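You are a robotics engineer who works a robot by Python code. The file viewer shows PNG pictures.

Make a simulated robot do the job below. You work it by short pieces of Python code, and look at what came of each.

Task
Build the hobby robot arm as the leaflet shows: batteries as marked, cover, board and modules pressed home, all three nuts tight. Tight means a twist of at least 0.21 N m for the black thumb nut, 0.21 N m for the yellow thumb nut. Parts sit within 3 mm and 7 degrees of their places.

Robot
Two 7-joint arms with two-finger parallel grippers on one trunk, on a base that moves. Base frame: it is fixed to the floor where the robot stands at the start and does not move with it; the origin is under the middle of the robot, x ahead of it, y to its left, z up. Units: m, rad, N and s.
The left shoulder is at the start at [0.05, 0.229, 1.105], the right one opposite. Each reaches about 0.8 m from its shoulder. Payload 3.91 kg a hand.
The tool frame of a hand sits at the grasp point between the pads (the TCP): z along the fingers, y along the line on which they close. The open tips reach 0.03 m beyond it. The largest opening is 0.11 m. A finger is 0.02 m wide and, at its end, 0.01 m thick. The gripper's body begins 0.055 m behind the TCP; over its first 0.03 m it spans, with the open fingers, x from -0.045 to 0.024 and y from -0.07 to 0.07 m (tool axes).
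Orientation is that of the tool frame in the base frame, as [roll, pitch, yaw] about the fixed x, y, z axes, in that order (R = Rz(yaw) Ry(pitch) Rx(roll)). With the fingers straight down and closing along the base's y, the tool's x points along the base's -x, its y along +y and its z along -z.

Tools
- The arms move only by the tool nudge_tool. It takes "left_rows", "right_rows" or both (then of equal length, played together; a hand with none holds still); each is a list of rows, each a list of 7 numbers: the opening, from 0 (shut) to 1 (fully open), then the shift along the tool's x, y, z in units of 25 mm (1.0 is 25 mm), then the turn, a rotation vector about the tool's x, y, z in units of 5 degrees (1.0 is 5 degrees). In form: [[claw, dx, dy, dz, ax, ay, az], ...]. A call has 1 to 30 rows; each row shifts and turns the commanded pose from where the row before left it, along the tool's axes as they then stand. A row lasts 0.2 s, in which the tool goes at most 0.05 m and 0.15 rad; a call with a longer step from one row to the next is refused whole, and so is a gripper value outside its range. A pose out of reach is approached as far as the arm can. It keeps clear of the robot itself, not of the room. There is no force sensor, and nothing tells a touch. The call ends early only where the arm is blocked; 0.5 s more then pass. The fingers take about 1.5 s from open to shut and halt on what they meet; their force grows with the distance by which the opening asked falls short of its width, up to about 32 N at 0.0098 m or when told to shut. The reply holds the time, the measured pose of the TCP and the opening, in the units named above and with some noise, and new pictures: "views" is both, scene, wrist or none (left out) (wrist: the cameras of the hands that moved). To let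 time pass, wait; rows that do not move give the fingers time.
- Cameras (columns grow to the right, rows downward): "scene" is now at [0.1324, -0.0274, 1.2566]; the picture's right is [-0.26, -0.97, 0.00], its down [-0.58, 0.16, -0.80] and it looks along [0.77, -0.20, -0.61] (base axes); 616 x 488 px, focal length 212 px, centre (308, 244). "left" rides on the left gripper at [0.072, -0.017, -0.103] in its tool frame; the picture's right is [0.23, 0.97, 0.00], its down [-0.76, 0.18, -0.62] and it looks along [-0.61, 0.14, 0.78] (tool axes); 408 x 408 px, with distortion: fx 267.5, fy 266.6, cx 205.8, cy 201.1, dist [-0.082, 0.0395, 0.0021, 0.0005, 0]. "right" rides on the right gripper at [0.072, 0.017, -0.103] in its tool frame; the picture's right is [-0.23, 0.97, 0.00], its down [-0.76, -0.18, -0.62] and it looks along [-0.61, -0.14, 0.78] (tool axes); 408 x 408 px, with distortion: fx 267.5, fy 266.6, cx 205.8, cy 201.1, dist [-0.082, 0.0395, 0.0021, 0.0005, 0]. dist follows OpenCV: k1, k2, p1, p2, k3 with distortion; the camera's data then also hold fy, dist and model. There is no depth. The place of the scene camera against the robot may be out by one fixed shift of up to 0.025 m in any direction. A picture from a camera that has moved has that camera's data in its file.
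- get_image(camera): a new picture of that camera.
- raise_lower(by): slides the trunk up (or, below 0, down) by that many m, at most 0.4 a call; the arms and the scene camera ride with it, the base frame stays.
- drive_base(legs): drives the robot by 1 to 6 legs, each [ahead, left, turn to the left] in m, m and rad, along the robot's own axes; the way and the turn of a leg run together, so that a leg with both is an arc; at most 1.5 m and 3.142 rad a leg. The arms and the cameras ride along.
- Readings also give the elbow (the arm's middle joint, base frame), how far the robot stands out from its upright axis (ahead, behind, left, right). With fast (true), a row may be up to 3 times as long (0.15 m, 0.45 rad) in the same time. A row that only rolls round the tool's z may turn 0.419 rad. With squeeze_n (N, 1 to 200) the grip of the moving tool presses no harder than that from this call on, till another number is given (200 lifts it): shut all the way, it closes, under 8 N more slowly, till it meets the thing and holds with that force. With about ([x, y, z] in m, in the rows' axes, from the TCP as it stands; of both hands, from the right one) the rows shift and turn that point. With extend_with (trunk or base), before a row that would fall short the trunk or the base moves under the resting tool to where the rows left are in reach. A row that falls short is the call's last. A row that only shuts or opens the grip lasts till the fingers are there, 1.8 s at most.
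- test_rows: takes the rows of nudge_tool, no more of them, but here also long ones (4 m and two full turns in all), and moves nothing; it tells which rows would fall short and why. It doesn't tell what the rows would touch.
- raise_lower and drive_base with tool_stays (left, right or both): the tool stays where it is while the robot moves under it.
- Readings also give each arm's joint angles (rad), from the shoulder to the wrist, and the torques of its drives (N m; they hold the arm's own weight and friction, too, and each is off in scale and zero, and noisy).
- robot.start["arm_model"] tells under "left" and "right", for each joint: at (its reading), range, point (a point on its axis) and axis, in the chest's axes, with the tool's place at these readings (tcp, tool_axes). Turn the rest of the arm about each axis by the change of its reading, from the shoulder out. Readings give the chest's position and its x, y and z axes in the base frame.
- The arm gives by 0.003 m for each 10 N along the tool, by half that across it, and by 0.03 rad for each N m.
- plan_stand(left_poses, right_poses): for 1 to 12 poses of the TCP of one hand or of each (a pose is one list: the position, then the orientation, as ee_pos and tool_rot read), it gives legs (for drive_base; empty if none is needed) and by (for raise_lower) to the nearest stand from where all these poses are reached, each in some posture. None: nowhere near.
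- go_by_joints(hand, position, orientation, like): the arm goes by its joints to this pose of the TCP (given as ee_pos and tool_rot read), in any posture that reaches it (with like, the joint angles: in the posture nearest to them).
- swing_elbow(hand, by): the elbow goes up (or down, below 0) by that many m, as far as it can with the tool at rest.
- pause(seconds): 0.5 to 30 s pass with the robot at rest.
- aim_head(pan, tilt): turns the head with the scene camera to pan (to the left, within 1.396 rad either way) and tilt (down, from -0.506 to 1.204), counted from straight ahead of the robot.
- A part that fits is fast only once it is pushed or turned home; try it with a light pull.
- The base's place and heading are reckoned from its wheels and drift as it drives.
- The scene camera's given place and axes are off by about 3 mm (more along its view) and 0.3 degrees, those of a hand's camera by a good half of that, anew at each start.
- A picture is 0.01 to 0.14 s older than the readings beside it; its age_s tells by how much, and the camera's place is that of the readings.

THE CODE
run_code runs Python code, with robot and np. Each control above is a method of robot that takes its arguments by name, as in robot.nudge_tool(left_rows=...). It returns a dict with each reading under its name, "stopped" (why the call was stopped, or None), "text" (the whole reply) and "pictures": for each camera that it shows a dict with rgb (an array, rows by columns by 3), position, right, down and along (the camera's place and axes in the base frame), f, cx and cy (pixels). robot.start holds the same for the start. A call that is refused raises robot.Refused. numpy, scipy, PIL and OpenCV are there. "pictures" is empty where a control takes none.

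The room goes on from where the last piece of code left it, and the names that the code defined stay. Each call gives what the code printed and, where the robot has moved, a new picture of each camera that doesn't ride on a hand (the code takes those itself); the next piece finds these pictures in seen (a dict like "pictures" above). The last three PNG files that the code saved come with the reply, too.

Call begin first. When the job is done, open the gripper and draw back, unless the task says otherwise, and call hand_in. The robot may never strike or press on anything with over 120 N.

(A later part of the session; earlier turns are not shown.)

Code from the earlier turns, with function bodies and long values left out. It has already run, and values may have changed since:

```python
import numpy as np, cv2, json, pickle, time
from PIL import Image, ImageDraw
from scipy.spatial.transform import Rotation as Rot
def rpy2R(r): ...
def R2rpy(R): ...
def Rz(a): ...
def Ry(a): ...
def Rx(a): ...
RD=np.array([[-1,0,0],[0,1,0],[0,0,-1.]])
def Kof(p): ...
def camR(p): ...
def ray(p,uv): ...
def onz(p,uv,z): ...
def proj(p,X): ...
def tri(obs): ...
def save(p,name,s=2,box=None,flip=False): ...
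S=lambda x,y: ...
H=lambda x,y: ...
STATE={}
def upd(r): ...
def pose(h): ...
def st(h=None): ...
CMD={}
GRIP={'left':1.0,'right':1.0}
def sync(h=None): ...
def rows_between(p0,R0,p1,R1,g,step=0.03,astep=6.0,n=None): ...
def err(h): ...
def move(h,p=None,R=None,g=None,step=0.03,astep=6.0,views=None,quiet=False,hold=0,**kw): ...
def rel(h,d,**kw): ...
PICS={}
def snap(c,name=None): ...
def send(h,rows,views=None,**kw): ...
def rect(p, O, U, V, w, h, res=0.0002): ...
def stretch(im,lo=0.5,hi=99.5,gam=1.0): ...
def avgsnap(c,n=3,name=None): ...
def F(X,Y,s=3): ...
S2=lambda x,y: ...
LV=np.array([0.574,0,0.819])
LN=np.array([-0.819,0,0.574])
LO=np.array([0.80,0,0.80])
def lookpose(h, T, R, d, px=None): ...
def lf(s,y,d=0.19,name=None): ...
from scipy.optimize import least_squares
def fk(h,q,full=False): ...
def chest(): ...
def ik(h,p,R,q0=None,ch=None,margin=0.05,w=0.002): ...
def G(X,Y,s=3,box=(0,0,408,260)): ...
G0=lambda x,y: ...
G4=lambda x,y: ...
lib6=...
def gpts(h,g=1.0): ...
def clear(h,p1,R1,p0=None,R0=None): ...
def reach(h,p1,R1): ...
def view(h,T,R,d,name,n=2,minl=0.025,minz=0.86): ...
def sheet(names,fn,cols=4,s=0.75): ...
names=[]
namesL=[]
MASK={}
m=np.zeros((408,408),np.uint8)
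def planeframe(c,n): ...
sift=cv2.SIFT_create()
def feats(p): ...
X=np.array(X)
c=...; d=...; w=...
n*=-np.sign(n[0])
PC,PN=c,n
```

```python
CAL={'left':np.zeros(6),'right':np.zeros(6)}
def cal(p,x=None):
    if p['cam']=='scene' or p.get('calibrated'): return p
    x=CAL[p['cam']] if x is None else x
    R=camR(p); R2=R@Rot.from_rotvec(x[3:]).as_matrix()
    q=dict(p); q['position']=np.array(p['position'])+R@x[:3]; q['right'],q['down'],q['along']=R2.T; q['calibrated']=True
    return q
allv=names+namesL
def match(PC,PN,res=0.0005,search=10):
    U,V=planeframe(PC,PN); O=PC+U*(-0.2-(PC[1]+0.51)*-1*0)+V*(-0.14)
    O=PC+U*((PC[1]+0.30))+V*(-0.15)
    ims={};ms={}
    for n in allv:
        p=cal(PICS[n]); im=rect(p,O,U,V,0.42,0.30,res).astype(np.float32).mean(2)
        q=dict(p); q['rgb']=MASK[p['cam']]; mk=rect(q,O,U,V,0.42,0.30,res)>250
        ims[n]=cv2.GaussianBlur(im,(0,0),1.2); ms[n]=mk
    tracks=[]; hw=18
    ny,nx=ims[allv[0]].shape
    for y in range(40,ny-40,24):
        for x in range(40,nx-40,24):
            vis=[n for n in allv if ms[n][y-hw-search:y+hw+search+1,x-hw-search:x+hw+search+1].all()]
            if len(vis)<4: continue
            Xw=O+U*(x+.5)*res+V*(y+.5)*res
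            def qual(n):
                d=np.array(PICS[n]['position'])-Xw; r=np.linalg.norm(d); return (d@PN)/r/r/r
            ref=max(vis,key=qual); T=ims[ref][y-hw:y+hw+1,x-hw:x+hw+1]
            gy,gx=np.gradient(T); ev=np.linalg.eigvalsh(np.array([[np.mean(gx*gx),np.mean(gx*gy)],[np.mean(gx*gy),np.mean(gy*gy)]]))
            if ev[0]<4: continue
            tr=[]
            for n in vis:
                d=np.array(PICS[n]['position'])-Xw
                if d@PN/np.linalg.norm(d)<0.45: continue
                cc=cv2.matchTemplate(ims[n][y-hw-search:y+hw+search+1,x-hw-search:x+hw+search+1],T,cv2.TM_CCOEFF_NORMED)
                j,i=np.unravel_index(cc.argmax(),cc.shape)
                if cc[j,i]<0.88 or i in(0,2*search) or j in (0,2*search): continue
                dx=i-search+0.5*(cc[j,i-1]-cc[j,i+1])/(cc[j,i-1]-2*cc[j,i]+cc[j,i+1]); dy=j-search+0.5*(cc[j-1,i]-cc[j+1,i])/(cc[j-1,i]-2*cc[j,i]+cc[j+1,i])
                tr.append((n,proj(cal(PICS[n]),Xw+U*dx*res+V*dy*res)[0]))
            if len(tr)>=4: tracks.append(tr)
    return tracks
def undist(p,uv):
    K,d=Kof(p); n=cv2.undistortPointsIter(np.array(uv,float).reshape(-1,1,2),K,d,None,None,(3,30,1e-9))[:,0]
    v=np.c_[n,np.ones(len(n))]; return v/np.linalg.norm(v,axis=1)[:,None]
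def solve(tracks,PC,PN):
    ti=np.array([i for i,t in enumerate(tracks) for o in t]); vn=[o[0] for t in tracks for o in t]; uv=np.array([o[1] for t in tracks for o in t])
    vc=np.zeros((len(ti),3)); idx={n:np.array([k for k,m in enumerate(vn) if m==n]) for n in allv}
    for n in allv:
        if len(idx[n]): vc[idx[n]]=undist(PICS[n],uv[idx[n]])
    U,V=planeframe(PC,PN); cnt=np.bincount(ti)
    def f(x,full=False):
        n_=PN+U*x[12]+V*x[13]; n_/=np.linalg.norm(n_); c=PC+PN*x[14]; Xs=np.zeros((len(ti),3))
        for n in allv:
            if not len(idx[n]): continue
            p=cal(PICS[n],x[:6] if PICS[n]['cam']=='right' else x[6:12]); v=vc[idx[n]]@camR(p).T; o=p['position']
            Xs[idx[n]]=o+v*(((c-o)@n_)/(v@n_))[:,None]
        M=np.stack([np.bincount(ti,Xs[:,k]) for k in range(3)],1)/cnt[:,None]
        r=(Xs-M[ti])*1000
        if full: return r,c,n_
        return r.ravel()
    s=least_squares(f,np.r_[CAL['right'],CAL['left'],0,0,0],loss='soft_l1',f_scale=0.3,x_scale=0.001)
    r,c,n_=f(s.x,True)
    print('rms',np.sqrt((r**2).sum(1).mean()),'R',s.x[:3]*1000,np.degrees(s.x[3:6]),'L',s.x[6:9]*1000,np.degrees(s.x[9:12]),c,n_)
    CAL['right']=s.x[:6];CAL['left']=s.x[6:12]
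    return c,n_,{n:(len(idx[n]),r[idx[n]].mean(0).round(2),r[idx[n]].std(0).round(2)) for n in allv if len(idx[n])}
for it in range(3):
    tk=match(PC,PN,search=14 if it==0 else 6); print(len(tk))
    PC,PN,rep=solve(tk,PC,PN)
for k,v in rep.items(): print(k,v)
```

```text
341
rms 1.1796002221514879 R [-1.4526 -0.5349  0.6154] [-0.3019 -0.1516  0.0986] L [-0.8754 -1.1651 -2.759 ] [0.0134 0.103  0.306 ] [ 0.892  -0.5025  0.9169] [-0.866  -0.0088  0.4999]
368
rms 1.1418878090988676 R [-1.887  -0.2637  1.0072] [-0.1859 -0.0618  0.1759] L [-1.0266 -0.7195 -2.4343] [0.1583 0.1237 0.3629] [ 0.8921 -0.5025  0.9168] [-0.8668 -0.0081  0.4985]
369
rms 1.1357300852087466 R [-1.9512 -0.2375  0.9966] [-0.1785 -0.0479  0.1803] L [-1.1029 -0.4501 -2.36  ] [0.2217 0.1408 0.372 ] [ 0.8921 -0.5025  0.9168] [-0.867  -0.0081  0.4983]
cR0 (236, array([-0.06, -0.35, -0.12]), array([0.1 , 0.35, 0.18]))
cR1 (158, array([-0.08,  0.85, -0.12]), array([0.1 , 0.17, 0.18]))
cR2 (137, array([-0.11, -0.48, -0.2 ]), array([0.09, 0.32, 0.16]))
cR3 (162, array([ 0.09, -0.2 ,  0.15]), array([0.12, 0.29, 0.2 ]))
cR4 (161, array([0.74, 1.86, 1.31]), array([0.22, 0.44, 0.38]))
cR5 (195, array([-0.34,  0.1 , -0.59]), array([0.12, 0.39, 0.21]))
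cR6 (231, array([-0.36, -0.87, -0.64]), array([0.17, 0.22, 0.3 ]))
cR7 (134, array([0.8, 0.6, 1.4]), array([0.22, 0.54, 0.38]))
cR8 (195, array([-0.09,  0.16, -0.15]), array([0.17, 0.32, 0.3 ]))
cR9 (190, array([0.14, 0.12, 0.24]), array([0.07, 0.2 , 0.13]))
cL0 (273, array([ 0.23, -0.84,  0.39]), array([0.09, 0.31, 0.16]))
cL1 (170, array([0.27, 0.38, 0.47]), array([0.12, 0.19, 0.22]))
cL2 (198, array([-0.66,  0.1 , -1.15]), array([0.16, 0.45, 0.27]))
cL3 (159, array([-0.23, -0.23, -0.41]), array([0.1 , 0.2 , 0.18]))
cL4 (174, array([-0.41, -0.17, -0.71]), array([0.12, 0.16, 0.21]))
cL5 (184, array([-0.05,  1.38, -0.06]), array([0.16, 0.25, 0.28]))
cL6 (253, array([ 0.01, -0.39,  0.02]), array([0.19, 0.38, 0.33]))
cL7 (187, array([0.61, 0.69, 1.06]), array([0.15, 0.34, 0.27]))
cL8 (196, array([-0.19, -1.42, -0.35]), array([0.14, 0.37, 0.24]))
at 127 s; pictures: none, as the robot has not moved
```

```python
from scipy.sparse import lil_matrix
def fullBA(tracks,PC,PN,views):
    U,V=planeframe(PC,PN); nt=len(tracks)
    ti=np.array([i for i,t in enumerate(tracks) for o in t]); vn=np.array([views.index(o[0]) for t in tracks for o in t]); uv=np.array([o[1] for t in tracks for o in t])
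    vc=np.zeros((len(ti),3)); idx=[np.where(vn==k)[0] for k in range(len(views))]
    for k,n in enumerate(views): vc[idx[k]]=undist(PICS[n],uv[idx[k]])
    cnt=np.bincount(ti); base=[cal(PICS[n]) for n in views]; bR=[camR(b) for b in base]
    def f(x,full=False):
        n_=PN+U*x[-3]+V*x[-2]; n_/=np.linalg.norm(n_); c=PC+PN*x[-1]; Xs=np.zeros((len(ti),3))
        for k,n in enumerate(views):
            d=x[6*k:6*k+6]; dR=Rot.from_rotvec(d[3:]).as_matrix(); tc=PICS[n]['tcp'][0]
            o=tc+d[:3]+dR@(base[k]['position']-tc); v=vc[idx[k]]@(dR@bR[k]).T
            Xs[idx[k]]=o+v*(((c-o)@n_)/(v@n_))[:,None]
        M=np.stack([np.bincount(ti,Xs[:,k]) for k in range(3)],1)/cnt[:,None]
        r=(Xs-M[ti])*1000
        if full: return r
        D=x[:-3].reshape(-1,6)
        return np.r_[(r@U)/0.15,(r@V)/0.15,(D[:,:3]/0.001).ravel(),(D[:,3:]/0.004).ravel()]
    s=least_squares(f,np.zeros(6*len(views)+3),loss='soft_l1',f_scale=2,x_scale=0.001)
    print('rms',np.sqrt((f(s.x,True)**2).sum(1).mean()))
    return s.x[:-3].reshape(-1,6)
D=fullBA(tk,PC,PN,allv)
for n,d in zip(allv,D):
    p=PICS[n]; h=p['cam']; Rt=p['tcp'][1]
    print(n,'dTCP',(d[:3]*1000).round(2),'drot',np.degrees(d[3:]).round(2),' tool',(Rt.T@d[:3]*1000).round(2),np.degrees(Rt.T@d[3:]).round(2),'| camtool',((Rt.T@(p['position']-p['tcp'][0]))*1000).round(2),np.degrees(Rot.from_matrix(Rt.T@camR(p)).as_rotvec()).round(2),np.round(p['base'],4))
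```

```text
rms 0.10719049704532638
cR0 dTCP [ 1.23  0.95 -0.43] drot [-0.   -0.11  0.06]  tool [-0.76  0.94  1.06] [-0.03 -0.11 -0.05] | camtool [  73.58   16.4  -103.53] [-27.24 -34.6   98.83] [ 0.2705 -0.1946 -0.004 ]
cR1 dTCP [-0.65 -0.04  0.72] drot [ 0.03 -0.22 -0.06]  tool [ 0.12  0.22 -0.94] [ 0.05 -0.22  0.01] | camtool [  72.18   16.78 -102.99] [-27.24 -34.67  98.77] [ 0.2705 -0.1946 -0.004 ]
cR2 dTCP [0.54 0.82 0.59] drot [0.04 0.   0.06]  tool [-0.45  0.97 -0.4 ] [-0.06  0.02 -0.03] | camtool [  72.18   14.79 -102.77] [-27.42 -34.65  98.77] [ 0.2705 -0.1947 -0.004 ]
cR3 dTCP [ 0.66  0.23 -0.59] drot [-0.01 -0.06 -0.06]  tool [0.08 0.25 0.88] [-0.01 -0.08  0.04] | camtool [  72.83   16.85 -104.13] [-27.56 -34.54  98.63] [ 0.2705 -0.1946 -0.004 ]
cR4 dTCP [-1.79 -0.73 -0.24] drot [-0.16  0.03 -0.08]  tool [-0.73 -1.44 -1.09] [ 0.03 -0.17 -0.06] | camtool [  73.54   16.01 -103.52] [-27.44 -34.42  98.76] [ 0.2705 -0.1946 -0.004 ]
cR5 dTCP [ 0.3   0.62 -0.51] drot [-0.09  0.05 -0.04]  tool [ 0.27 -0.66  0.48] [-0.05 -0.09 -0.05] | camtool [  72.06   16.15 -105.37] [-27.43 -34.58  98.74] [ 0.2705 -0.1946 -0.004 ]
cR6 dTCP [-0.16  2.15  0.63] drot [ 0.06  0.11 -0.05]  tool [ 0.32 -2.15 -0.56] [ 0.   -0.11  0.08] | camtool [  71.65   18.49 -103.49] [-27.32 -34.56  98.62] [ 0.2705 -0.1946 -0.004 ]
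cR7 dTCP [-2.08  0.18  0.21] drot [0.09 0.16 0.08]  tool [-1.79 -0.18 -1.07] [ 0.12 -0.16 -0.04] | camtool [  73.46   16.06 -102.62] [-27.33 -34.55  98.59] [ 0.2705 -0.1946 -0.004 ]
cR8 dTCP [-0.66  0.94  0.69] drot [0.14 0.04 0.12]  tool [-0.71 -0.62 -0.96] [ 0.1  -0.15 -0.  ] | camtool [  72.35   17.   -101.61] [-27.38 -34.46  98.66] [ 0.2705 -0.1946 -0.004 ]
cR9 dTCP [-0.11  1.16 -0.23] drot [ 0.23 -0.02  0.12]  tool [-1.16  0.23  0.11] [ 0.02 -0.25  0.06] | camtool [  72.77   16.83 -104.94] [-27.2  -34.66  98.79] [ 0.2705 -0.1946 -0.004 ]
cL0 dTCP [ 0.79  0.35 -0.87] drot [-0.11 -0.16 -0.09]  tool [0.08 0.7  1.  ] [ 0.06 -0.19  0.07] | camtool [  71.25  -17.06 -102.91] [-32.49 -25.74  73.65] [ 0.2705 -0.1946 -0.004 ]
cL1 dTCP [ 0.03 -0.47 -0.58] drot [-0.21 -0.31 -0.09]  tool [ 0.13 -0.48  0.56] [ 0.08 -0.38  0.01] | camtool [  72.72  -16.91 -103.81] [-32.46 -25.69  73.77] [ 0.2705 -0.1946 -0.004 ]
cL2 dTCP [ 0.62 -0.6   1.9 ] drot [-0.2  -0.07 -0.07]  tool [-1.79  0.58 -0.9 ] [ 0.06 -0.22 -0.01] | camtool [  73.56  -17.8  -102.28] [-32.51 -25.88  73.78] [ 0.2705 -0.1946 -0.004 ]
cL3 dTCP [0.1  0.25 0.33] drot [-0.08 -0.29  0.1 ]  tool [-0.33  0.05 -0.26] [ 0.14 -0.28 -0.04] | camtool [  73.39  -16.1  -102.93] [-32.4  -25.88  73.77] [ 0.2705 -0.1946 -0.004 ]
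cL4 dTCP [-0.02 -0.2   0.2 ] drot [ 0.17 -0.28  0.25]  tool [ 0.19 -0.19 -0.09] [ 0.18 -0.37  0.02] | camtool [  73.5   -15.45 -103.25] [-32.51 -25.8   73.74] [ 0.2705 -0.1946 -0.004 ]
cL5 dTCP [-0.15 -2.36  0.01] drot [0.27 0.2  0.32]  tool [1.91 1.3  0.5 ] [ 0.06 -0.46 -0.06] | camtool [  71.52  -16.79 -104.37] [-32.51 -25.83  73.88] [ 0.2705 -0.1946 -0.004 ]
cL6 dTCP [ 0.22 -1.18 -0.03] drot [0.28 0.44 0.01]  tool [0.47 0.98 0.52] [ 0.06 -0.52  0.04] | camtool [  71.31  -16.5  -104.49] [-32.37 -25.7   73.75] [ 0.2705 -0.1946 -0.004 ]
cL7 dTCP [-0.59 -2.02 -0.83] drot [ 0.01  0.41 -0.11]  tool [-1.73  1.2   0.82] [ 0.12 -0.41 -0.04] | camtool [  73.44  -18.43 -104.09] [-32.41 -25.77  73.79] [ 0.2705 -0.1946 -0.004 ]
cL8 dTCP [ 0.97 -0.63 -0.53] drot [-0.27  0.24 -0.1 ]  tool [-0.13  0.45  1.19] [ 0.08 -0.32 -0.17] | camtool [  72.04  -17.01 -104.43] [-32.55 -25.93  73.9 ] [ 0.2705 -0.1946 -0.004 ]
at 127 s; pictures: none, as the robot has not moved
```

```python
def shifted(p,d):
    tc=p['tcp'][0]; dR=Rot.from_rotvec(d[3:]).as_matrix(); q=dict(cal(p))
    R=dR@camR(q); q['position']=tc+d[:3]+dR@(q['position']-tc); q['right'],q['down'],q['along']=R.T; return q
# leaflet map from the adjusted views
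LU,LVv=planeframe(PC,PN); MO=PC+LU*(PC[1]+0.30)+LVv*(-0.15); RES=0.0005
acc=0;wsum=0
for n,d in zip(allv,D):
    if PICS[n]['cam']!='right': continue
    q=shifted(PICS[n],d); im=rect(q,MO,LU,LVv,0.42,0.30,RES).astype(np.float32).mean(2)
    qq=dict(q); qq['rgb']=MASK['right']; mk=(rect(qq,MO,LU,LVv,0.42,0.30,RES)>250).astype(np.float32)
    w=cv2.GaussianBlur(cv2.erode(mk,np.ones((21,21))),(0,0),4)*mk*(0.3 if n in('cR5','cR6','cR7','cR8') else 1)
    acc=acc+im*w; wsum=wsum+w
LMAP=(acc/np.maximum(wsum,1e-6)).astype(np.float32); LOK=wsum>0.2
def locplane(p,MAP,OK,O,U,V,res,iters=2,hw=18,search=8,step=20,minev=4,mask=None):
    q=cal(p); ny,nx=MAP.shape; Mb=cv2.GaussianBlur(MAP,(0,0),1.2)
    for it in range(iters):
        im=cv2.GaussianBlur(rect(q,O,U,V,nx*res+1e-9,ny*res+1e-9,res).astype(np.float32).mean(2),(0,0),1.2)
        qq=dict(q); qq['rgb']=MASK[p['cam']] if mask is None else mask; mk=rect(qq,O,U,V,nx*res+1e-9,ny*res+1e-9,res)>250
        X=[];uv=[];b=hw+search
        for y in range(b,ny-b-1,step):
            for x in range(b,nx-b-1,step):
                if not(mk[y-b:y+b+1,x-b:x+b+1].all() and OK[y-hw:y+hw+1,x-hw:x+hw+1].all()): continue
                T=Mb[y-hw:y+hw+1,x-hw:x+hw+1]; gy,gx=np.gradient(T)
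                if np.linalg.eigvalsh(np.array([[np.mean(gx*gx),np.mean(gx*gy)],[np.mean(gx*gy),np.mean(gy*gy)]]))[0]<minev: continue
                cc=cv2.matchTemplate(im[y-b:y+b+1,x-b:x+b+1],T,cv2.TM_CCOEFF_NORMED); j,i=np.unravel_index(cc.argmax(),cc.shape)
                if cc[j,i]<0.85 or i in(0,2*search) or j in (0,2*search): continue
                dx=i-search+0.5*(cc[j,i-1]-cc[j,i+1])/(cc[j,i-1]-2*cc[j,i]+cc[j,i+1]); dy=j-search+0.5*(cc[j-1,i]-cc[j+1,i])/(cc[j-1,i]-2*cc[j,i]+cc[j+1,i])
                Xw=O+U*(x+.5)*res+V*(y+.5)*res; X.append(Xw); uv.append(proj(q,Xw+U*dx*res+V*dy*res)[0])
        X=np.array(X);uv=np.array(uv)
        s=least_squares(lambda d:np.r_[((proj(shifted(p,d),X)-uv)/0.2).ravel(),d[:3]/0.001,d[3:]/0.002],np.zeros(6),loss='soft_l1',x_scale=0.001)
        q=shifted(p,s.x)
    return q,s.x,len(X)
R=Ry(-35)@RD
move('right',p=[0.74,-0.55,1.04],R=R,quiet=True)
view('right',LO+LV*0.14+[0.012,-0.51,0],R,0.22,'n0')
CT={'right':None,'left':None}
log=[]
def rec(tag):
    p=avgsnap('right',2); q,d,n=locplane(p,LMAP,LOK,MO,LU,LVv,RES)
    pc,Rc=CMD['right']; c,Rch=chest(); Pf,Rf=fk('right',STATE['right_joint angles'])
    off=np.array([72.66,16.54,-103.6])/1000
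    Rt=Rot.from_rotvec(d[3:]).as_matrix()@p['tcp'][1]
    Rcam=camR(q); Rtool=Rcam@camR(cal(p)).T@p['tcp'][1]
    vis=q['position']-camR(q)@CAL['right'][:3]-Rtool@off
    camr=p['position']-p['tcp'][1]@off
    log.append((vis,p['tcp'][0],camr,pc,Rch@Pf+c))
    print(tag,'vis-cmd',((vis-pc)*1000).round(2),'read-vis',((p['tcp'][0]-vis)*1000).round(2),'cam-vis',((camr-vis)*1000).round(2),'fk-vis',((Rch@Pf+c-vis)*1000).round(2),'rot vis-cmd',np.degrees(Rot.from_matrix(Rtool@Rc.T).as_rotvec()).round(2),n)
rec('start')
for dd in [[0,0.5,0],[0,0.5,0],[0,0.5,0],[0,-1,0],[0,-1,0],[1,0,0],[1,0,0],[-2,0,0],[0,0,2],[0,0,10],[0,0,-10],[0,20,0],[0,-20,0],[0,0,0]]:
    rel('right',np.array(dd)/1000,quiet=True,hold=1); rec(str(dd))
```

```text
n0 [ 0.829 -0.501  0.993] err [-0.4  1.3 -0.7] q [ 1.57  1.07 -1.45  1.82 -1.96  1.24 -2.35] (np.float64(0.056), np.float64(0.962))
start vis-cmd [-1.52  3.09 -1.22] read-vis [ 1.17 -1.8   0.5 ] cam-vis [ 0.16 -0.52 -0.61] fk-vis [ 0.88 -0.26 -0.34] rot vis-cmd [0.17 0.14 0.43] 207
[0, 0.5, 0] vis-cmd [-1.61  2.6  -1.26] read-vis [ 1.15 -1.8   0.53] cam-vis [ 0.04 -0.52 -0.57] fk-vis [ 0.89 -0.25 -0.22] rot vis-cmd [0.16 0.15 0.43] 207
[0, 0.5, 0] vis-cmd [-0.7   1.72 -1.36] read-vis [1.95 0.07 0.73] cam-vis [-0.06 -1.05 -0.38] fk-vis [ 0.88 -1.51 -0.12] rot vis-cmd [0.18 0.2  0.43] 206
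[0, 0.5, 0] vis-cmd [-0.62  1.02  0.07] read-vis [ 0.26 -0.73  0.31] cam-vis [-0.39  0.03 -0.95] fk-vis [ 0.94 -0.33 -0.44] rot vis-cmd [0.21 0.   0.3 ] 209
[0, -1, 0] vis-cmd [ 0.12  1.05 -0.95] read-vis [ 1.73  0.24 -0.27] cam-vis [ 1.21  0.14 -0.03] fk-vis [ 1.09 -1.24  0.38] rot vis-cmd [0.08 0.09 0.45] 205
[0, -1, 0] vis-cmd [-0.08  1.04  0.03] read-vis [ 0.72 -0.74  0.15] cam-vis [ 1.47 -0.49  0.39] fk-vis [ 0.62 -1.   -0.54] rot vis-cmd [0.18 0.03 0.45] 212
[1, 0, 0] vis-cmd [ 0.08  1.29 -1.  ] read-vis [ 0.47 -1.2  -0.12] cam-vis [-0.27  0.06 -0.02] fk-vis [ 1.06 -0.74  0.24] rot vis-cmd [0.17 0.16 0.27] 204
[1, 0, 0] vis-cmd [ 0.07  0.96 -0.35] read-vis [ 1.17 -0.27 -0.68] cam-vis [ 0.44 -0.51 -0.27] fk-vis [ 0.98 -0.21 -0.1 ] rot vis-cmd [0.19 0.2  0.28] 207
[-2, 0, 0] vis-cmd [-0.14  1.15 -0.81] read-vis [ 0.58 -0.85  1.19] cam-vis [ 0.43 -0.14 -0.55] fk-vis [ 0.78 -0.95 -0.81] rot vis-cmd [0.15 0.01 0.53] 206
[0, 0, 2] vis-cmd [-0.06  0.92 -0.71] read-vis [ 1.5  -0.12 -0.31] cam-vis [ 1.61 -0.24  0.25] fk-vis [ 0.48 -0.62 -0.86] rot vis-cmd [ 0.18 -0.03  0.43] 213
[0, 0, 10] vis-cmd [-0.33  0.8  -0.77] read-vis [ 0.48 -1.1   1.15] cam-vis [ 0.35 -0.54 -0.26] fk-vis [ 1.02 -1.08 -0.15] rot vis-cmd [0.21 0.19 0.42] 226
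[0, 0, -10] vis-cmd [-0.85  1.18 -0.58] read-vis [ 1.19 -0.08 -0.44] cam-vis [0.69 0.08 0.34] fk-vis [ 0.81 -0.23 -0.75] rot vis-cmd [ 0.14 -0.07  0.3 ] 214
[0, 20, 0] vis-cmd [ 0.28  0.29 -0.38] read-vis [ 1.36 -1.5  -1.24] cam-vis [ 0.22 -0.77 -0.35] fk-vis [ 0.62 -0.58 -0.19] rot vis-cmd [ 0.14 -0.21  0.22] 217
[0, -20, 0] vis-cmd [-0.44  0.27  0.78] read-vis [ 1.08 -0.98 -1.2 ] cam-vis [ 1.27  0.38 -0.32] fk-vis [ 0.9  -0.77 -0.33] rot vis-cmd [ 0.21 -0.14  0.35] 214
[0, 0, 0] vis-cmd [-0.7   0.5   0.19] read-vis [ 1.25 -1.21 -0.61] cam-vis [ 1.13  0.17 -0.31] fk-vis [ 0.73 -1.55 -0.34] rot vis-cmd [0.15 0.15 0.37] 215
at 138 s; pictures: scene
```

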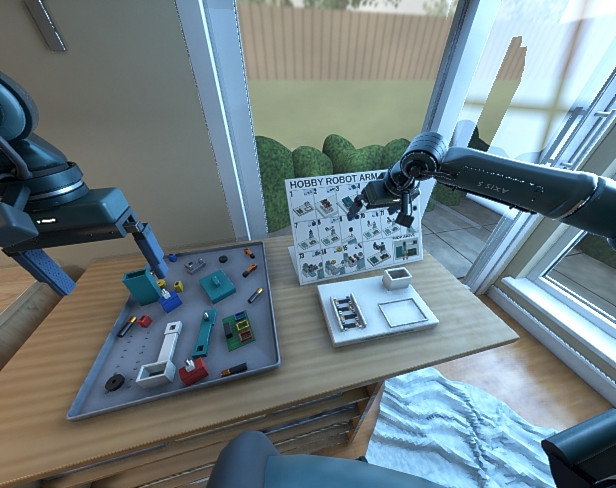

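```python
LOGP=[]
def snap(c,name=None):
    p=dict(robot.get_image(camera=c)['pictures'][c])
    if c!='scene':
        p['tcp']=pose(c); p['open']=STATE[c+'_opening']; p['q']=list(STATE[c+'_joint angles']); p['chest']=chest(); p['cmd']=CMD[c]; p['tau']=list(STATE[c+'_joint torques'])
        LOGP.append({k:v for k,v in p.items() if k!='rgb'}|{'cam':c})
    p['cam']=c; p['base']=list(STATE['robot x, y, heading'])
    if name: PICS[name]=p
    return p
rng=np.random.default_rng(1); VIS={'right':[],'left':[]}
def calview(h,T,R,d,minl=0.022):
    tp=lookpose(h,T,R,d); c=clear(h,tp,R)
    if c[0]<minl or c[1]<0.88 or reach(h,tp,R) is not True: print('skip',c); return
    move(h,p=tp,R=R,quiet=True,hold=2)
    for k in range(2):
        if k: rel(h,[0,0,0.003],quiet=True,hold=1)
        p=snap(h); q,dd,n=locplane(p,LMAP,LOK,MO,LU,LVv,RES); VIS[h].append((p,q,n))
for roll in [0,20,45,70,90,115,140,160,180,205,230,255,275,240,180,120,60,0]:
    R=Rz(rng.uniform(-20,20))@Ry(-45+15*np.cos(np.radians(roll))+rng.uniform(-10,10))@RD@Rz(roll)
    calview('right',LO+LV*rng.uniform(0.12,0.16)+[0.012,rng.uniform(-0.54,-0.48),0],R,rng.uniform(0.21,0.26))
print([v[2] for v in VIS['right']])
move('right',p=[0.66,-0.68,1.05],R=RD)
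```

```text
[261, 264, 220, 224, 217, 223, 225, 227, 260, 262, 287, 286, 264, 259, 207, 209, 337, 344, 300, 305, 250, 260, 231, 229, 245, 245, 281, 282, 270, 278, 391, 400, 256, 259, 242, 248]
right at [ 0.6626 -0.6804  1.0517] err mm [ 2.6 -0.4  1.7] deg [-0.   0.1  0.1] open 0.11
at 182 s; pictures: scene
```

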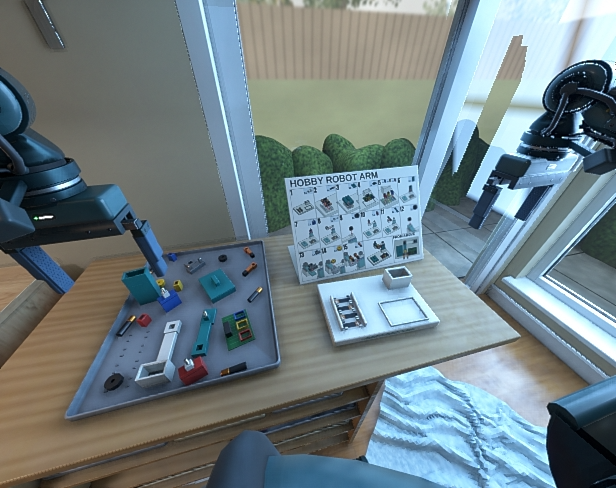

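```python
move('left',p=[0.72,-0.15,1.05],R=Rz(-30)@Ry(-20)@RD)
for roll in [0,-25,-50,-90,-130,-160,-190,-225,-260,-200,-140,-70,0,15]:
    R=Rz(rng.uniform(-38,-20))@Ry(-48+12*np.cos(np.radians(roll))+rng.uniform(-8,8))@RD@Rz(roll)
    calview('left',LO+LV*rng.uniform(0.11,0.15)+[0.012,rng.uniform(-0.43,-0.40),0],R,rng.uniform(0.22,0.26))
print([v[2] for v in VIS['left']])
move('left',p=[0.70,-0.1,1.05],R=RD)
NOM={}
for h in ['left','right']:
    L=[p for p in LOGP if p['cam']==h]+[PICS[n] for n in allv if PICS[n]['cam']==h]
    t=np.array([p['tcp'][1].T@(p['position']-p['tcp'][0]) for p in L]); Rm=Rot.from_matrix([p['tcp'][1].T@camR(p) for p in L]).mean().as_matrix()
    NOM[h]=(t.mean(0),Rm); print(h,len(L),t.mean(0)*1000,t.std(0)*1000)
def fused(p):
    t,Rm=NOM[p['cam']]; Rc=camR(p)@Rm.T; Rf=Rot.from_matrix([Rc,p['tcp'][1]]).mean().as_matrix()
    return (np.array(p['position'])-Rc@t+p['tcp'][0])/2,Rf
def he(x,h):
    t,Rm=NOM[h]; return t+x[:3],Rm@Rot.from_rotvec(x[3:6]).as_matrix()
def f(x,full=False):
    out=[]; dRm=Rot.from_rotvec(x[15:18]).as_matrix()
    for k,h in enumerate(['right','left']):
        t,Rm=he(x[6*k:6*k+6],h)
        for p,q,n in VIS[h]:
            if n<25: continue
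            pc=PC+x[12:15]+dRm@(q['position']-PC)*(1+x[18]); Rc=dRm@camR(q)
            Rt=Rc@Rm.T; pt=pc-Rt@t; pf,Rf=fused(p)
            # compare where the camera looks (well observed) and the rotation
            a=np.array([0,0,0.06]); out.append(np.r_[(pt+Rt@a-pf-Rf@a)/0.0004,Rot.from_matrix(Rt@Rf.T).as_rotvec()/0.0013])
    return np.array(out) if full else np.array(out).ravel()
s=least_squares(f,np.zeros(19),x_scale=0.001); r=f(s.x,True)
cov=np.linalg.inv(s.jac.T@s.jac); sd=np.sqrt(np.diag(cov))
print('res',r.std(0)*[.4,.4,.4,.075,.075,.075]); print((s.x*1000).round(2)); print((sd*1000).round(2))
HE={h:he(s.x[6*k:6*k+6],h) for k,h in enumerate(['right','left'])}; print(HE)
```

```text
left at [ 0.7221 -0.1467  1.0512] err mm [2.1 3.3 1.2] deg [-0.1 -0.3  0.4] open 0.1099
[257, 265, 275, 278, 214, 218, 172, 175, 234, 234, 309, 312, 365, 365, 408, 419, 421, 422, 359, 367, 241, 248, 183, 186, 215, 220, 317, 324]
left at [ 0.7009 -0.0977  1.0507] err mm [0.9 2.3 0.7] deg [ 0.  -0.1  0.3] open 0.1099
left 37 [  72.6293  -16.8283 -103.7204] [0.9629 0.7165 0.7786]
right 46 [  72.5172   16.7788 -103.6549] [0.9566 0.9916 1.0459]
res [0.4893 0.4263 0.4192 0.0712 0.0979 0.0891]
[ 0.79 -2.35  0.55 -5.46  1.05  1.4   2.24 -1.   -1.29 -0.7   1.29  4.19 -0.52 -0.38  0.88 -1.57 -0.46  2.05 -3.18]
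[0.16 0.09 0.49 0.22 0.33 0.52 0.16 0.1  0.52 0.25 0.37 0.53 0.2  0.07 0.2  0.41 0.19 0.4  1.25]
{'right': (array([ 0.0733,  0.0144, -0.1031]), array([[-0.2275, -0.7581, -0.6111],
       [ 0.9738, -0.178 , -0.1416],
       [-0.0014, -0.6273,  0.7788]])), 'left': (array([ 0.0749, -0.0178, -0.105 ]), array([[ 0.2247, -0.7624, -0.6069],
       [ 0.9744,  0.1737,  0.1426],
       [-0.0033, -0.6234,  0.7819]]))}
at 223 s; pictures: scene
```

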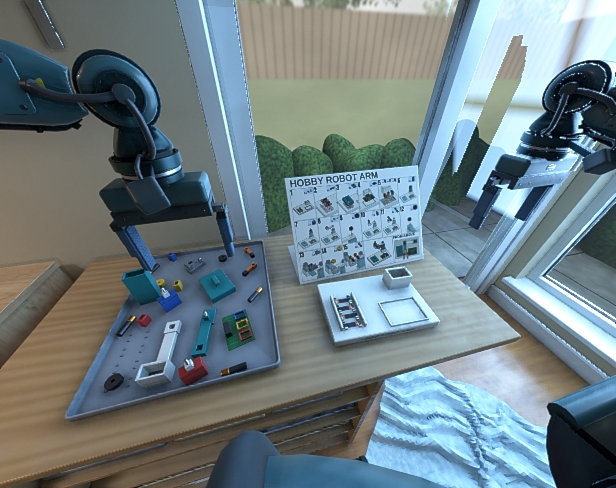

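```python
lib7=r'''
def cal(p,x=None):
    if p['cam']=='scene' or p.get('calibrated'): return p
    pf,Rf=fused(p); t,Rm=HE[p['cam']]; q=dict(p); q['position']=pf+Rf@t; q['right'],q['down'],q['along']=(Rf@Rm).T; q['tcp']=(pf,Rf); q['calibrated']=True
    return q
def shifted(p,d):
    q=dict(cal(p)); tc,Rt=q['tcp']; dR=Rot.from_rotvec(d[3:]).as_matrix()
    R=dR@camR(q); q['position']=tc+d[:3]+dR@(q['position']-tc); q['right'],q['down'],q['along']=R.T; q['tcp']=(tc+d[:3],dR@Rt); return q
def intool(p):
    q=dict(p); t,Rm=HE[p['cam']]; q['position']=t; q['right'],q['down'],q['along']=Rm.T; q['tcp']=(np.zeros(3),np.eye(3)); q['calibrated']=True; return q
def shot(h,name=None):
    p=cal(snap(h))
    if name: PICS[name]=p
    return p
def grip(h,w,n=1,**kw):
    GRIP[h]=float(np.clip(w/0.11,0,1)); r=send(h,[[GRIP[h],0,0,0,0,0,0]]*n,**kw); return STATE[h+'_opening']
def zoom(p,box=None,s=4,segs=None,pts=None,flip=True,gain=True,cols=None):
    rgb=np.asarray(p['rgb']); H_,W_=rgb.shape[:2]
    if box is None: box=(50,0,360,240)
    box=[int(round(b)) for b in box]
    im=Image.fromarray(rgb).crop(box); a=np.asarray(im)
    if gain: a=stretch(a,0.2,99.8,0.8)
    im=Image.fromarray(a).resize((int(im.width*s),int(im.height*s)),Image.BICUBIC); d=ImageDraw.Draw(im)
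    tr=lambda uv:[((u+.5-box[0])*s-.5,(v+.5-box[1])*s-.5) for u,v in uv]
    for k,sg in enumerate(segs or []):
        a,b=np.array(sg[0]),np.array(sg[1]); d.line(tr(proj(p,a+np.linspace(0,1,6)[:,None]*(b-a))),fill=sg[2] if len(sg)>2 else (255,0,0),width=1)
    if pts is not None and len(pts):
        pts=np.array(pts,float); uv=pts if pts.shape[1]==2 else proj(p,pts)
        for k,(u,v) in enumerate(tr(uv)): d.ellipse([u-1,v-1,u+1,v+1],fill=(255,0,0) if cols is None else cols[k])
    return im.rotate(180) if flip else im
def boxat(p,X,r=50):
    u,v=proj(p,X)[0]; return (u-r,v-r,u+r,v+r)
def tile(ims,fn,cols=2):
    w=max(i.width for i in ims);h=max(i.height for i in ims); rows=(len(ims)+cols-1)//cols
    o=Image.new('RGB',(w*cols,h*rows))
    for k,i in enumerate(ims): o.paste(i,((k%cols)*w,(k//cols)*h))
    o.save(fn)
def fingersegs(w):
    S_=[]
    for s in(-1,1):
        y=s*w/2
        S_+=[([x,y,0.03],[x,y,-0.02]) for x in(-.01,.01)]+[([-.01,y,.03],[.01,y,.03]),([.01,y,.03],[.01,y+s*.01,.03])]
    return S_
'''
open('lib7.py','w').write(lib7); exec(lib7)
pickle.dump((NOM,HE),open('he.pkl','wb'))
ims=[];FP={'right':[],'left':[]}
for h in ['right','left']:
    for w in [0.07,0.03,0.0]:
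        o=grip(h,w,2); p=intool(snap(h)); FP[h].append(p); print(h,w,o)
        ims.append(zoom(p,(100,100,310,240),3,fingersegs(o)))
tile([ims[i] for i in (0,3,1,4,2,5)],'a.png',2)
```

```text
right 0.07 0.07
right 0.03 0.0303
right 0.0 0.0001
left 0.07 0.0699
left 0.03 0.0299
left 0.0 0.0002
at 229 s; pictures: scene, a.png
```

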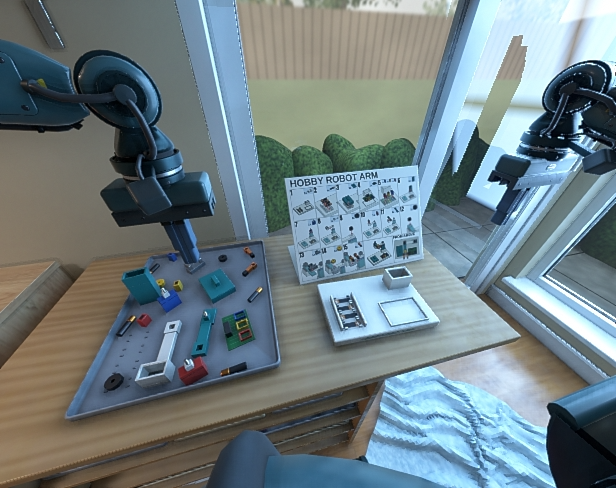

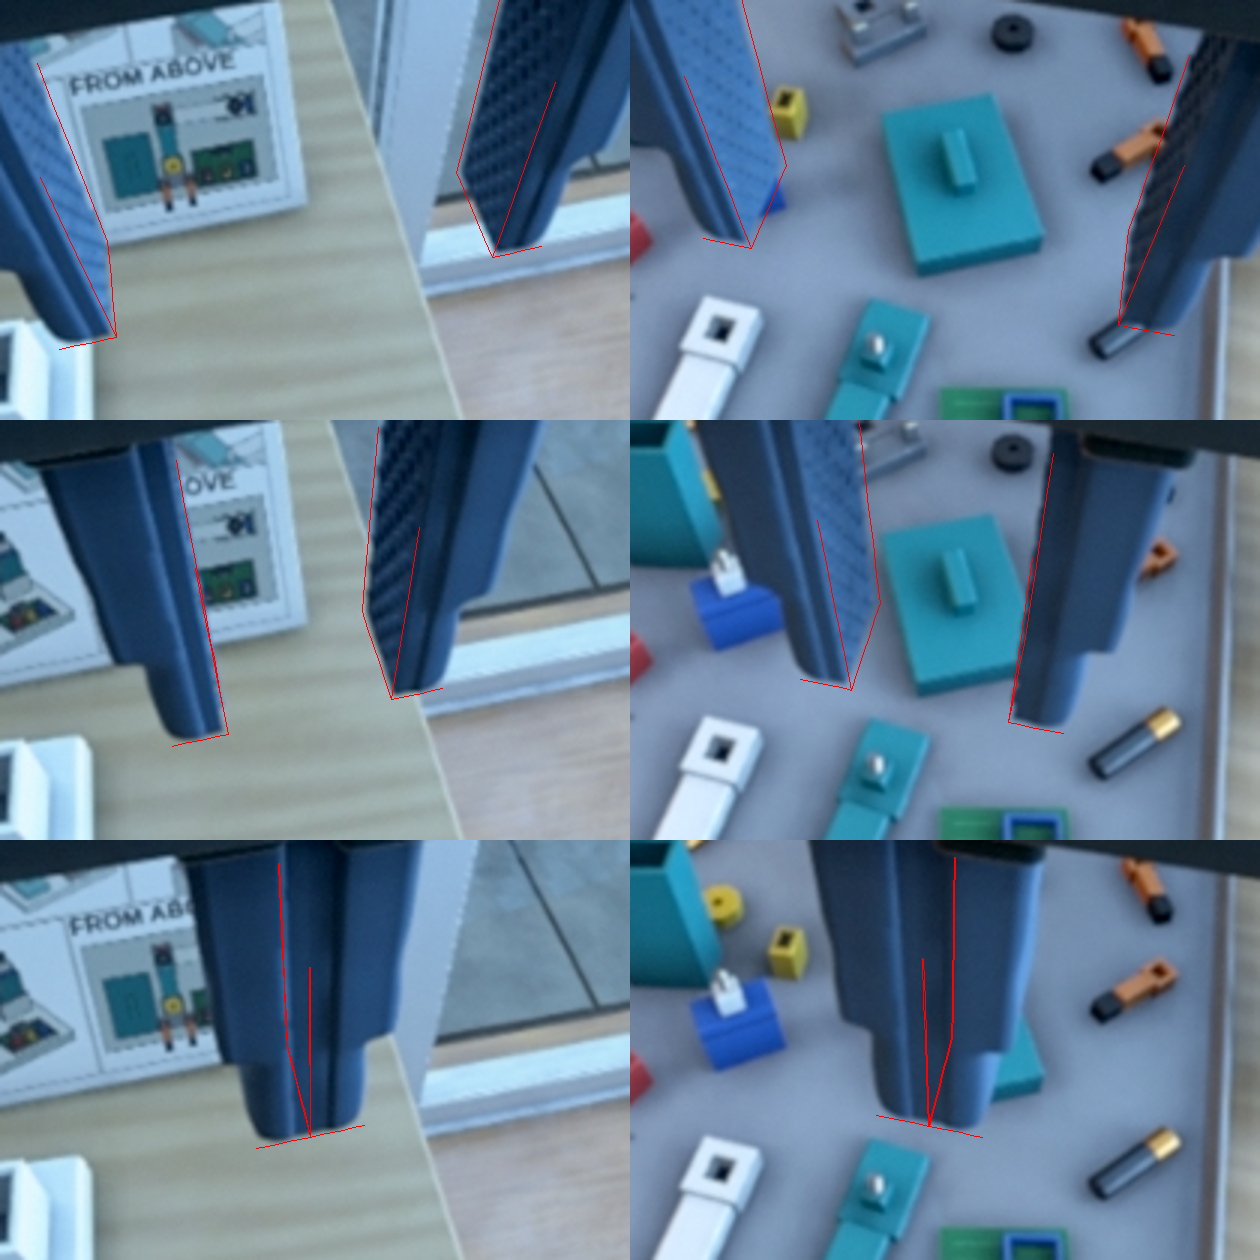

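```python
grip('left',0.11); grip('right',0.11)
move('left',p=[0.66,0.05,1.05],R=RD,quiet=True)
LO=PC+PN*0.002; LN=PN.copy()
def TR(yaw,tilt=0): return Rz(yaw)@Ry(tilt)@RD
def view(h,T,R,d,name,minl=0.015,minz=0.86):
    tp=lookpose(h,T,R,d); c=clear(h,tp,R); ok=reach(h,tp,R)
    if c[0]<minl or c[1]<minz or ok is not True:
        print(name,'SKIP',c,ok); return None
    move(h,p=tp,R=R,quiet=True,hold=2)
    p=shot(h,name); p['T']=np.array(T)
    print(name,np.round(tp,3),'err',np.round(err(h)[0],1),'q',np.round(STATE[h+'_joint angles'],2))
    return p
move('right',p=[0.68,-0.55,0.98],R=RD,quiet=True)
BV=[]
for i,(T,yaw,tilt,d) in enumerate([([0.70,-0.53,0.81],0,10,0.25),([0.69,-0.46,0.80],0,0,0.26),([0.68,-0.39,0.80],0,5,0.21),([0.68,-0.39,0.80],-90,0,0.21),([0.70,-0.50,0.81],-90,0,0.24),([0.70,-0.52,0.81],-150,10,0.25),([0.68,-0.42,0.80],-200,10,0.24),([0.69,-0.46,0.80],-270,0,0.27),([0.72,-0.53,0.82],-270,10,0.22)]):
    if view('right',T,TR(yaw,tilt),d,f'B{i}') is not None: BV.append(f'B{i}')
sheet(BV,'a.png',3,1.0)
```

```text
B0 [ 0.704 -0.517  0.939] err [2.1 1.  2.7] q [ 1.73  1.05 -1.71  1.72 -1.39  1.7  -2.48]
B1 [ 0.668 -0.446  0.937] err [ 0.4 -0.7  1.4] q [ 1.72  1.06 -1.67  2.05 -1.49  1.57 -2.15]
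B2 [ 0.684 -0.382  0.891] err [0.4 0.1 2.1] q [ 1.65  0.82 -1.73  1.92 -1.48  1.5  -2.06]
B3 [ 0.688 -0.386  0.891] err [ 0.2 -0.   1. ] q [ 1.68  0.84 -1.77  1.97 -1.54  1.44 -0.46]
B4 [ 0.711 -0.485  0.929] err [-0.4  0.4  0.1] q [ 1.73  1.06 -1.72  1.86 -1.49  1.54 -0.78]
B5 [ 0.703 -0.533  0.939] err [0.1 1.1 1.4] q [ 1.78  1.28 -1.72  1.94 -1.52  1.44  0.13]
B6 [ 0.67  -0.429  0.92 ] err [ 0.7 -1.4  0.7] q [ 1.77  1.02 -1.78  2.18 -1.68  1.48  1.5 ]
B7 [ 0.675 -0.486  0.947] err [0.7 0.3 1.4] q [ 1.81  1.14 -1.72  2.   -1.45  1.59  2.42]
B8 [ 0.711 -0.52   0.92 ] err [-0.5 -3.2 -1.2] q [ 1.76  1.06 -1.8   1.86 -1.62  1.61  2.35]
at 254 s; pictures: scene, a.png
```

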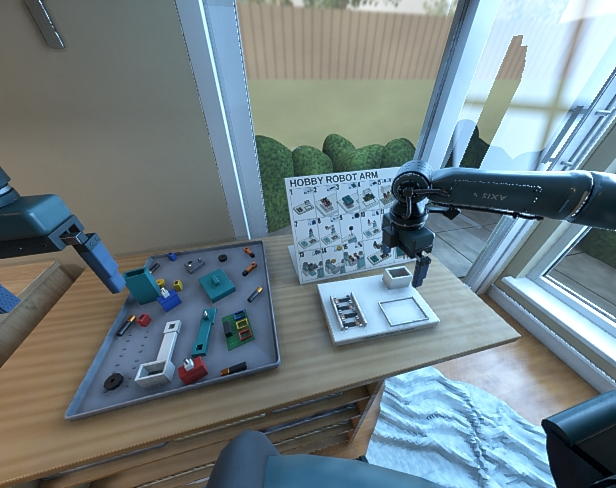

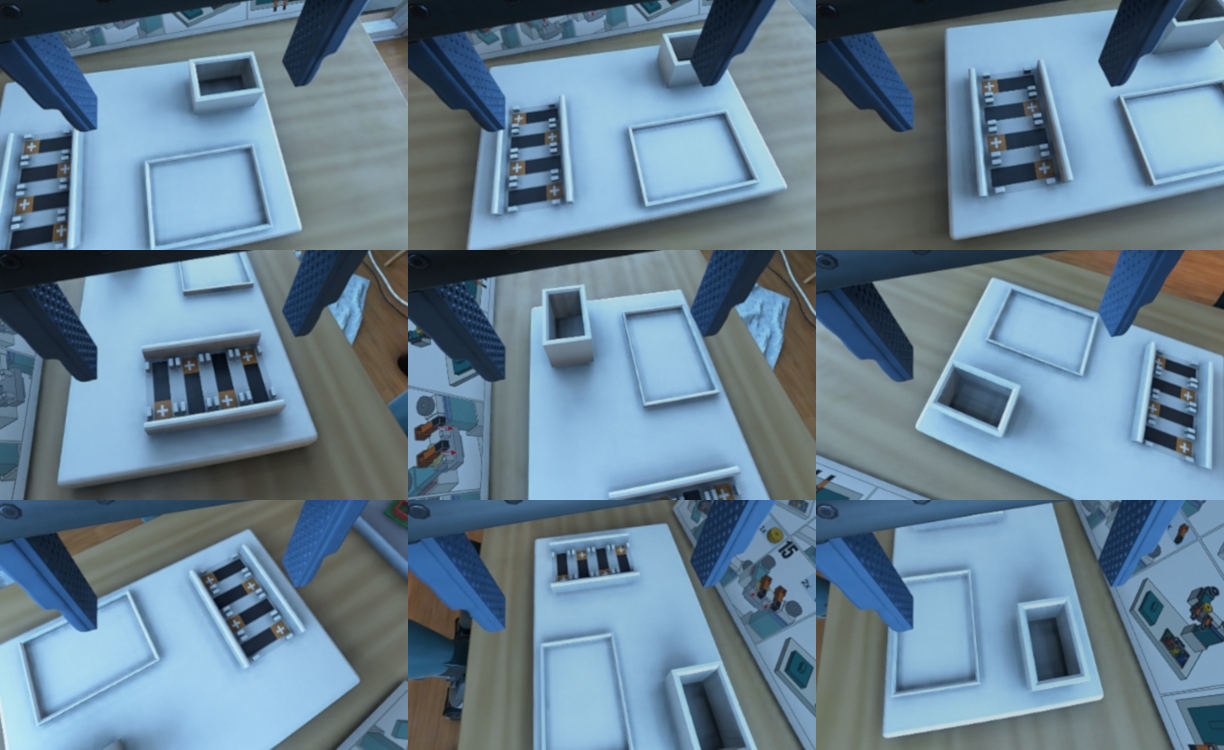

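```python
lib8=r'''
def gmask(p):
    # free part of a hand picture, from the finger model
    h=p['cam']; w=p['open']; q=intool(p); m=np.zeros((408,408),np.uint8)
    poly=[(1,1),(406,1),(406,200),(1,262)] if h=='right' else [(1,1),(406,1),(406,266),(1,204)]
    cv2.fillPoly(m,[np.array(poly)],255)
    from scipy.spatial import ConvexHull
    for s in(-1,1):
        for (z0,z1,t,xw) in[(0.0305,0.012,0.0105,0.0105),(0.014,-0.05,0.017,0.0115)]:
            P=np.array([[x,s*(w/2+y),z] for x in(-xw,xw) for y in(-0.0005,t) for z in(z0,z1)])
            uv=proj(q,P); cv2.fillPoly(m,[np.round(uv[ConvexHull(uv).vertices]).astype(np.int32)],0)
    return cv2.erode(m,np.ones((3,3),np.uint8))
def ortho(p,c,z,hx,hy,res=0.00025,yaw=0):
    # picture: up = +x (turned by yaw), left = +y
    ex=Rz(yaw)[:,0];ey=Rz(yaw)[:,1]; O=np.array([c[0],c[1],z])+ex*hx+ey*hy
    im=rect(p,O,-ey,-ex,2*hy+1e-9,2*hx+1e-9,res); q=dict(p); q['rgb']=gmask(p) if p['cam']!='scene' else np.full(p['rgb'].shape[:2],255,np.uint8)
    return im,rect(q,O,-ey,-ex,2*hy+1e-9,2*hx+1e-9,res)>250
def orthomix(ps_,c,z,hx,hy,res=0.00025,yaw=0):
    A=[];
    for p in ps_:
        im,mk=ortho(p,c,z,hx,hy,res,yaw); im=im.astype(float); im[~mk]=np.nan; A.append(im)
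    import warnings
    with warnings.catch_warnings():
        warnings.simplefilter('ignore'); return np.nan_to_num(np.nanmean(A,0)).astype(np.uint8)
def gridded(im,hx,hy,res,step=0.01,c=(0,0),label=''):
    I=Image.fromarray(stretch(im,0.1,99.9,0.85)); d=ImageDraw.Draw(I,'RGBA')
    for v in np.arange(np.ceil((c[0]-hx)/step-1e-6),np.floor((c[0]+hx)/step+1e-6)+1)*step:
        Y=(c[0]+hx-v)/res-.5; d.line([(0,Y),(I.width,Y)],fill=(255,255,0,70)); d.text((2,Y-11),f'{v*1000:.0f}',fill=(255,0,0,255))
    for v in np.arange(np.ceil((c[1]-hy)/step-1e-6),np.floor((c[1]+hy)/step+1e-6)+1)*step:
        X=(c[1]+hy-v)/res-.5; d.line([(X,0),(X,I.height)],fill=(255,255,0,70)); d.text((X+2,2),f'{v*1000:.0f}',fill=(255,0,0,255))
    d.text((30,I.height-14),label,fill=(255,255,0,255))
    return I
def focus(ps_,c,zs,hx,hy,res=0.0005,yaw=0):
    out=[]
    for z in zs:
        A=[];M=[]
        for p in ps_:
            im,mk=ortho(p,c,z,hx,hy,res,yaw); g=im.astype(np.float32); g=g-cv2.GaussianBlur(g,(0,0),0.003/res); A.append(g);M.append(cv2.erode(mk.astype(np.uint8),np.ones((7,7)))>0)
        s=[]
        for i in range(len(A)):
            for j in range(i):
                m=M[i]&M[j]
                if m.mean()>0.4: a=A[i][m].ravel();b=A[j][m].ravel(); s.append(a@b/np.sqrt((a@a)*(b@b)))
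        out.append(np.mean(s) if s else np.nan)
    return np.array(out)
'''
open('lib8.py','w').write(lib8); exec(lib8)
Bp=[PICS[n] for n in BV]
zs=np.arange(0.796,0.808,0.0005); fo=focus(Bp,(0.68,-0.38),zs,0.042,0.012); print(zs[np.nanargmax(fo)],fo.round(2))
zs2=np.arange(0.83,0.85,0.001); fo=focus(Bp,(0.735,-0.545),zs2,0.025,0.035); print(zs2[np.nanargmax(fo)],fo.round(2))
z0=0.8025
gridded(orthomix(Bp,(0.70,-0.46),z0,0.10,0.145),0.10,0.145,0.00025,c=(0.70,-0.46)).save('a.png')
```

```text
0.8044999999999991 [0.2  0.22 0.25 0.28 0.31 0.35 0.39 0.43 0.48 0.53 0.58 0.63 0.69 0.74 0.78 0.82 0.84 0.85 0.84 0.82 0.79 0.75 0.71 0.66 0.61]
0.845 [-0.    0.01  0.02  0.03  0.05  0.08  0.11  0.16  0.22  0.3   0.38  0.48  0.58  0.67  0.73  0.73  0.69  0.6   0.49  0.36  0.24]
at 254 s; pictures: a.png
```

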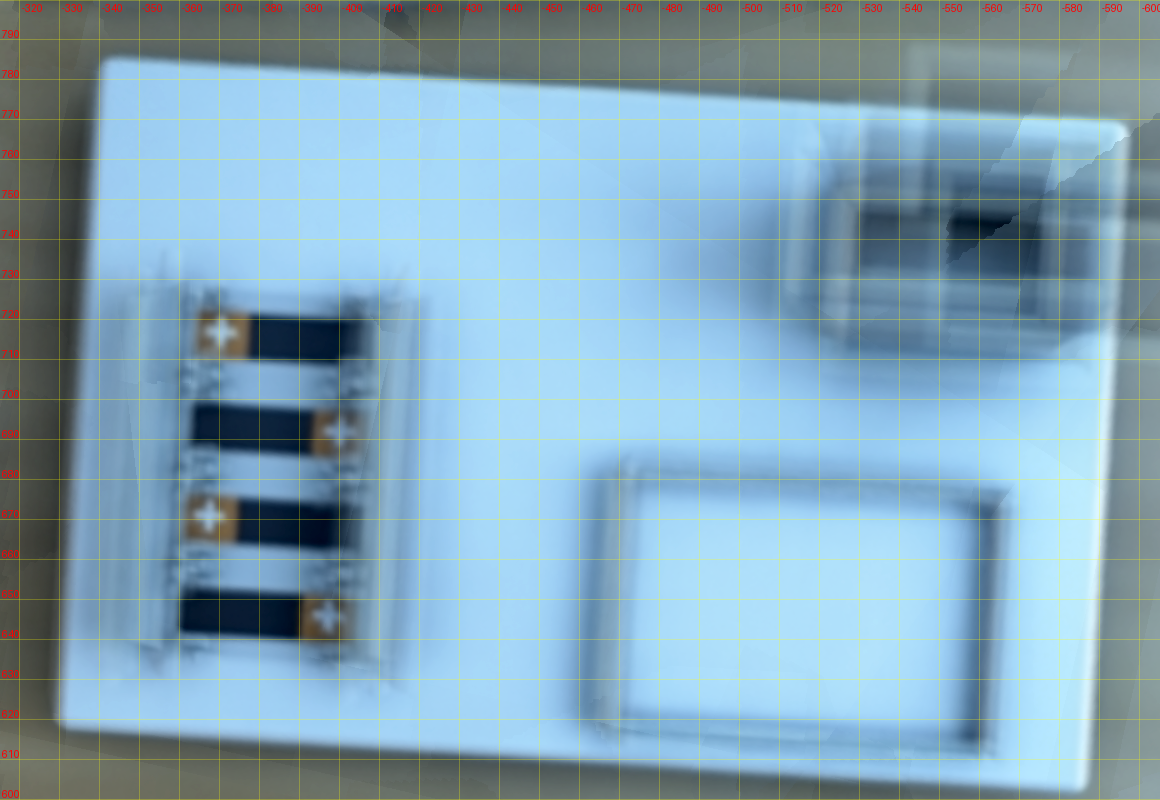

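```python
BY=-3.67; BC=np.array([0.694,-0.463,0.0])
def b2w(x,y,z=0): return BC+Rz(BY)@np.array([x,y,0])+[0,0,z]
def w2b(X): return Rz(BY).T@(np.array(X)-BC)
def best(ps_,c,z0,z1,hx,hy,yaw,res=0.0004):
    zs=np.arange(z0,z1,0.0005); fo=focus(ps_,c,zs,hx,hy,res,yaw); k=int(np.nanargmax(fo))
    if 0<k<len(zs)-1: z=zs[k]+0.0005*0.5*(fo[k-1]-fo[k+1])/(fo[k-1]-2*fo[k]+fo[k+1])
    else: z=zs[k]
    return round(float(z),4),round(float(fo[k]),2)
print(w2b([0.681,-0.383,0]),w2b([0.647,-0.514,0]),w2b([0.735,-0.548,0]))
print('wallL',best(Bp,b2w(-0.018,0.107),0.81,0.83,0.052,0.006,BY),'wallR',best(Bp,b2w(-0.018,0.051),0.81,0.83,0.052,0.006,BY))
print('frame',best(Bp,b2w(-0.044,-0.054),0.802,0.815,0.04,0.055,BY))
print('posts',best(Bp,b2w(-0.018,0.096),0.806,0.82,0.005,0.005,BY),best(Bp,b2w(-0.018,0.062),0.806,0.82,0.005,0.005,BY))
print('edge',best(Bp,b2w(0.084,0.0),0.79,0.81,0.006,0.04,BY),best(Bp,b2w(0,-0.128),0.79,0.81,0.04,0.006,BY))
def bview(ps_,cx,cy,z,hx,hy,res=0.0002,step=0.01):
    return gridded(orthomix(ps_,b2w(cx,cy),z,hx,hy,res,BY),hx,hy,res,step,(cx,cy),f'z={z}')
tile([bview(Bp,-0.018,0.079,z,0.055,0.04) for z in (0.8045,0.812,0.8205)],'a.png',3)
tile([bview(Bp,-0.044,-0.054,0.8085,0.042,0.058),bview(Bp,0.046,-0.082,0.8445,0.03,0.04,0.00015)],'b.png',2)
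```

```text
[-0.0181  0.079   0.    ] [-0.0436 -0.0539  0.    ] [ 0.0464 -0.0822  0.    ]
wallL (0.8176, 0.82) wallR (0.8176, 0.74)
frame (0.8099, 0.66)
posts (0.8109, 0.71) (0.8112, 0.66)
edge (0.8025, 0.93) (0.8019, 0.7)
at 254 s; pictures: a.png, b.png
```

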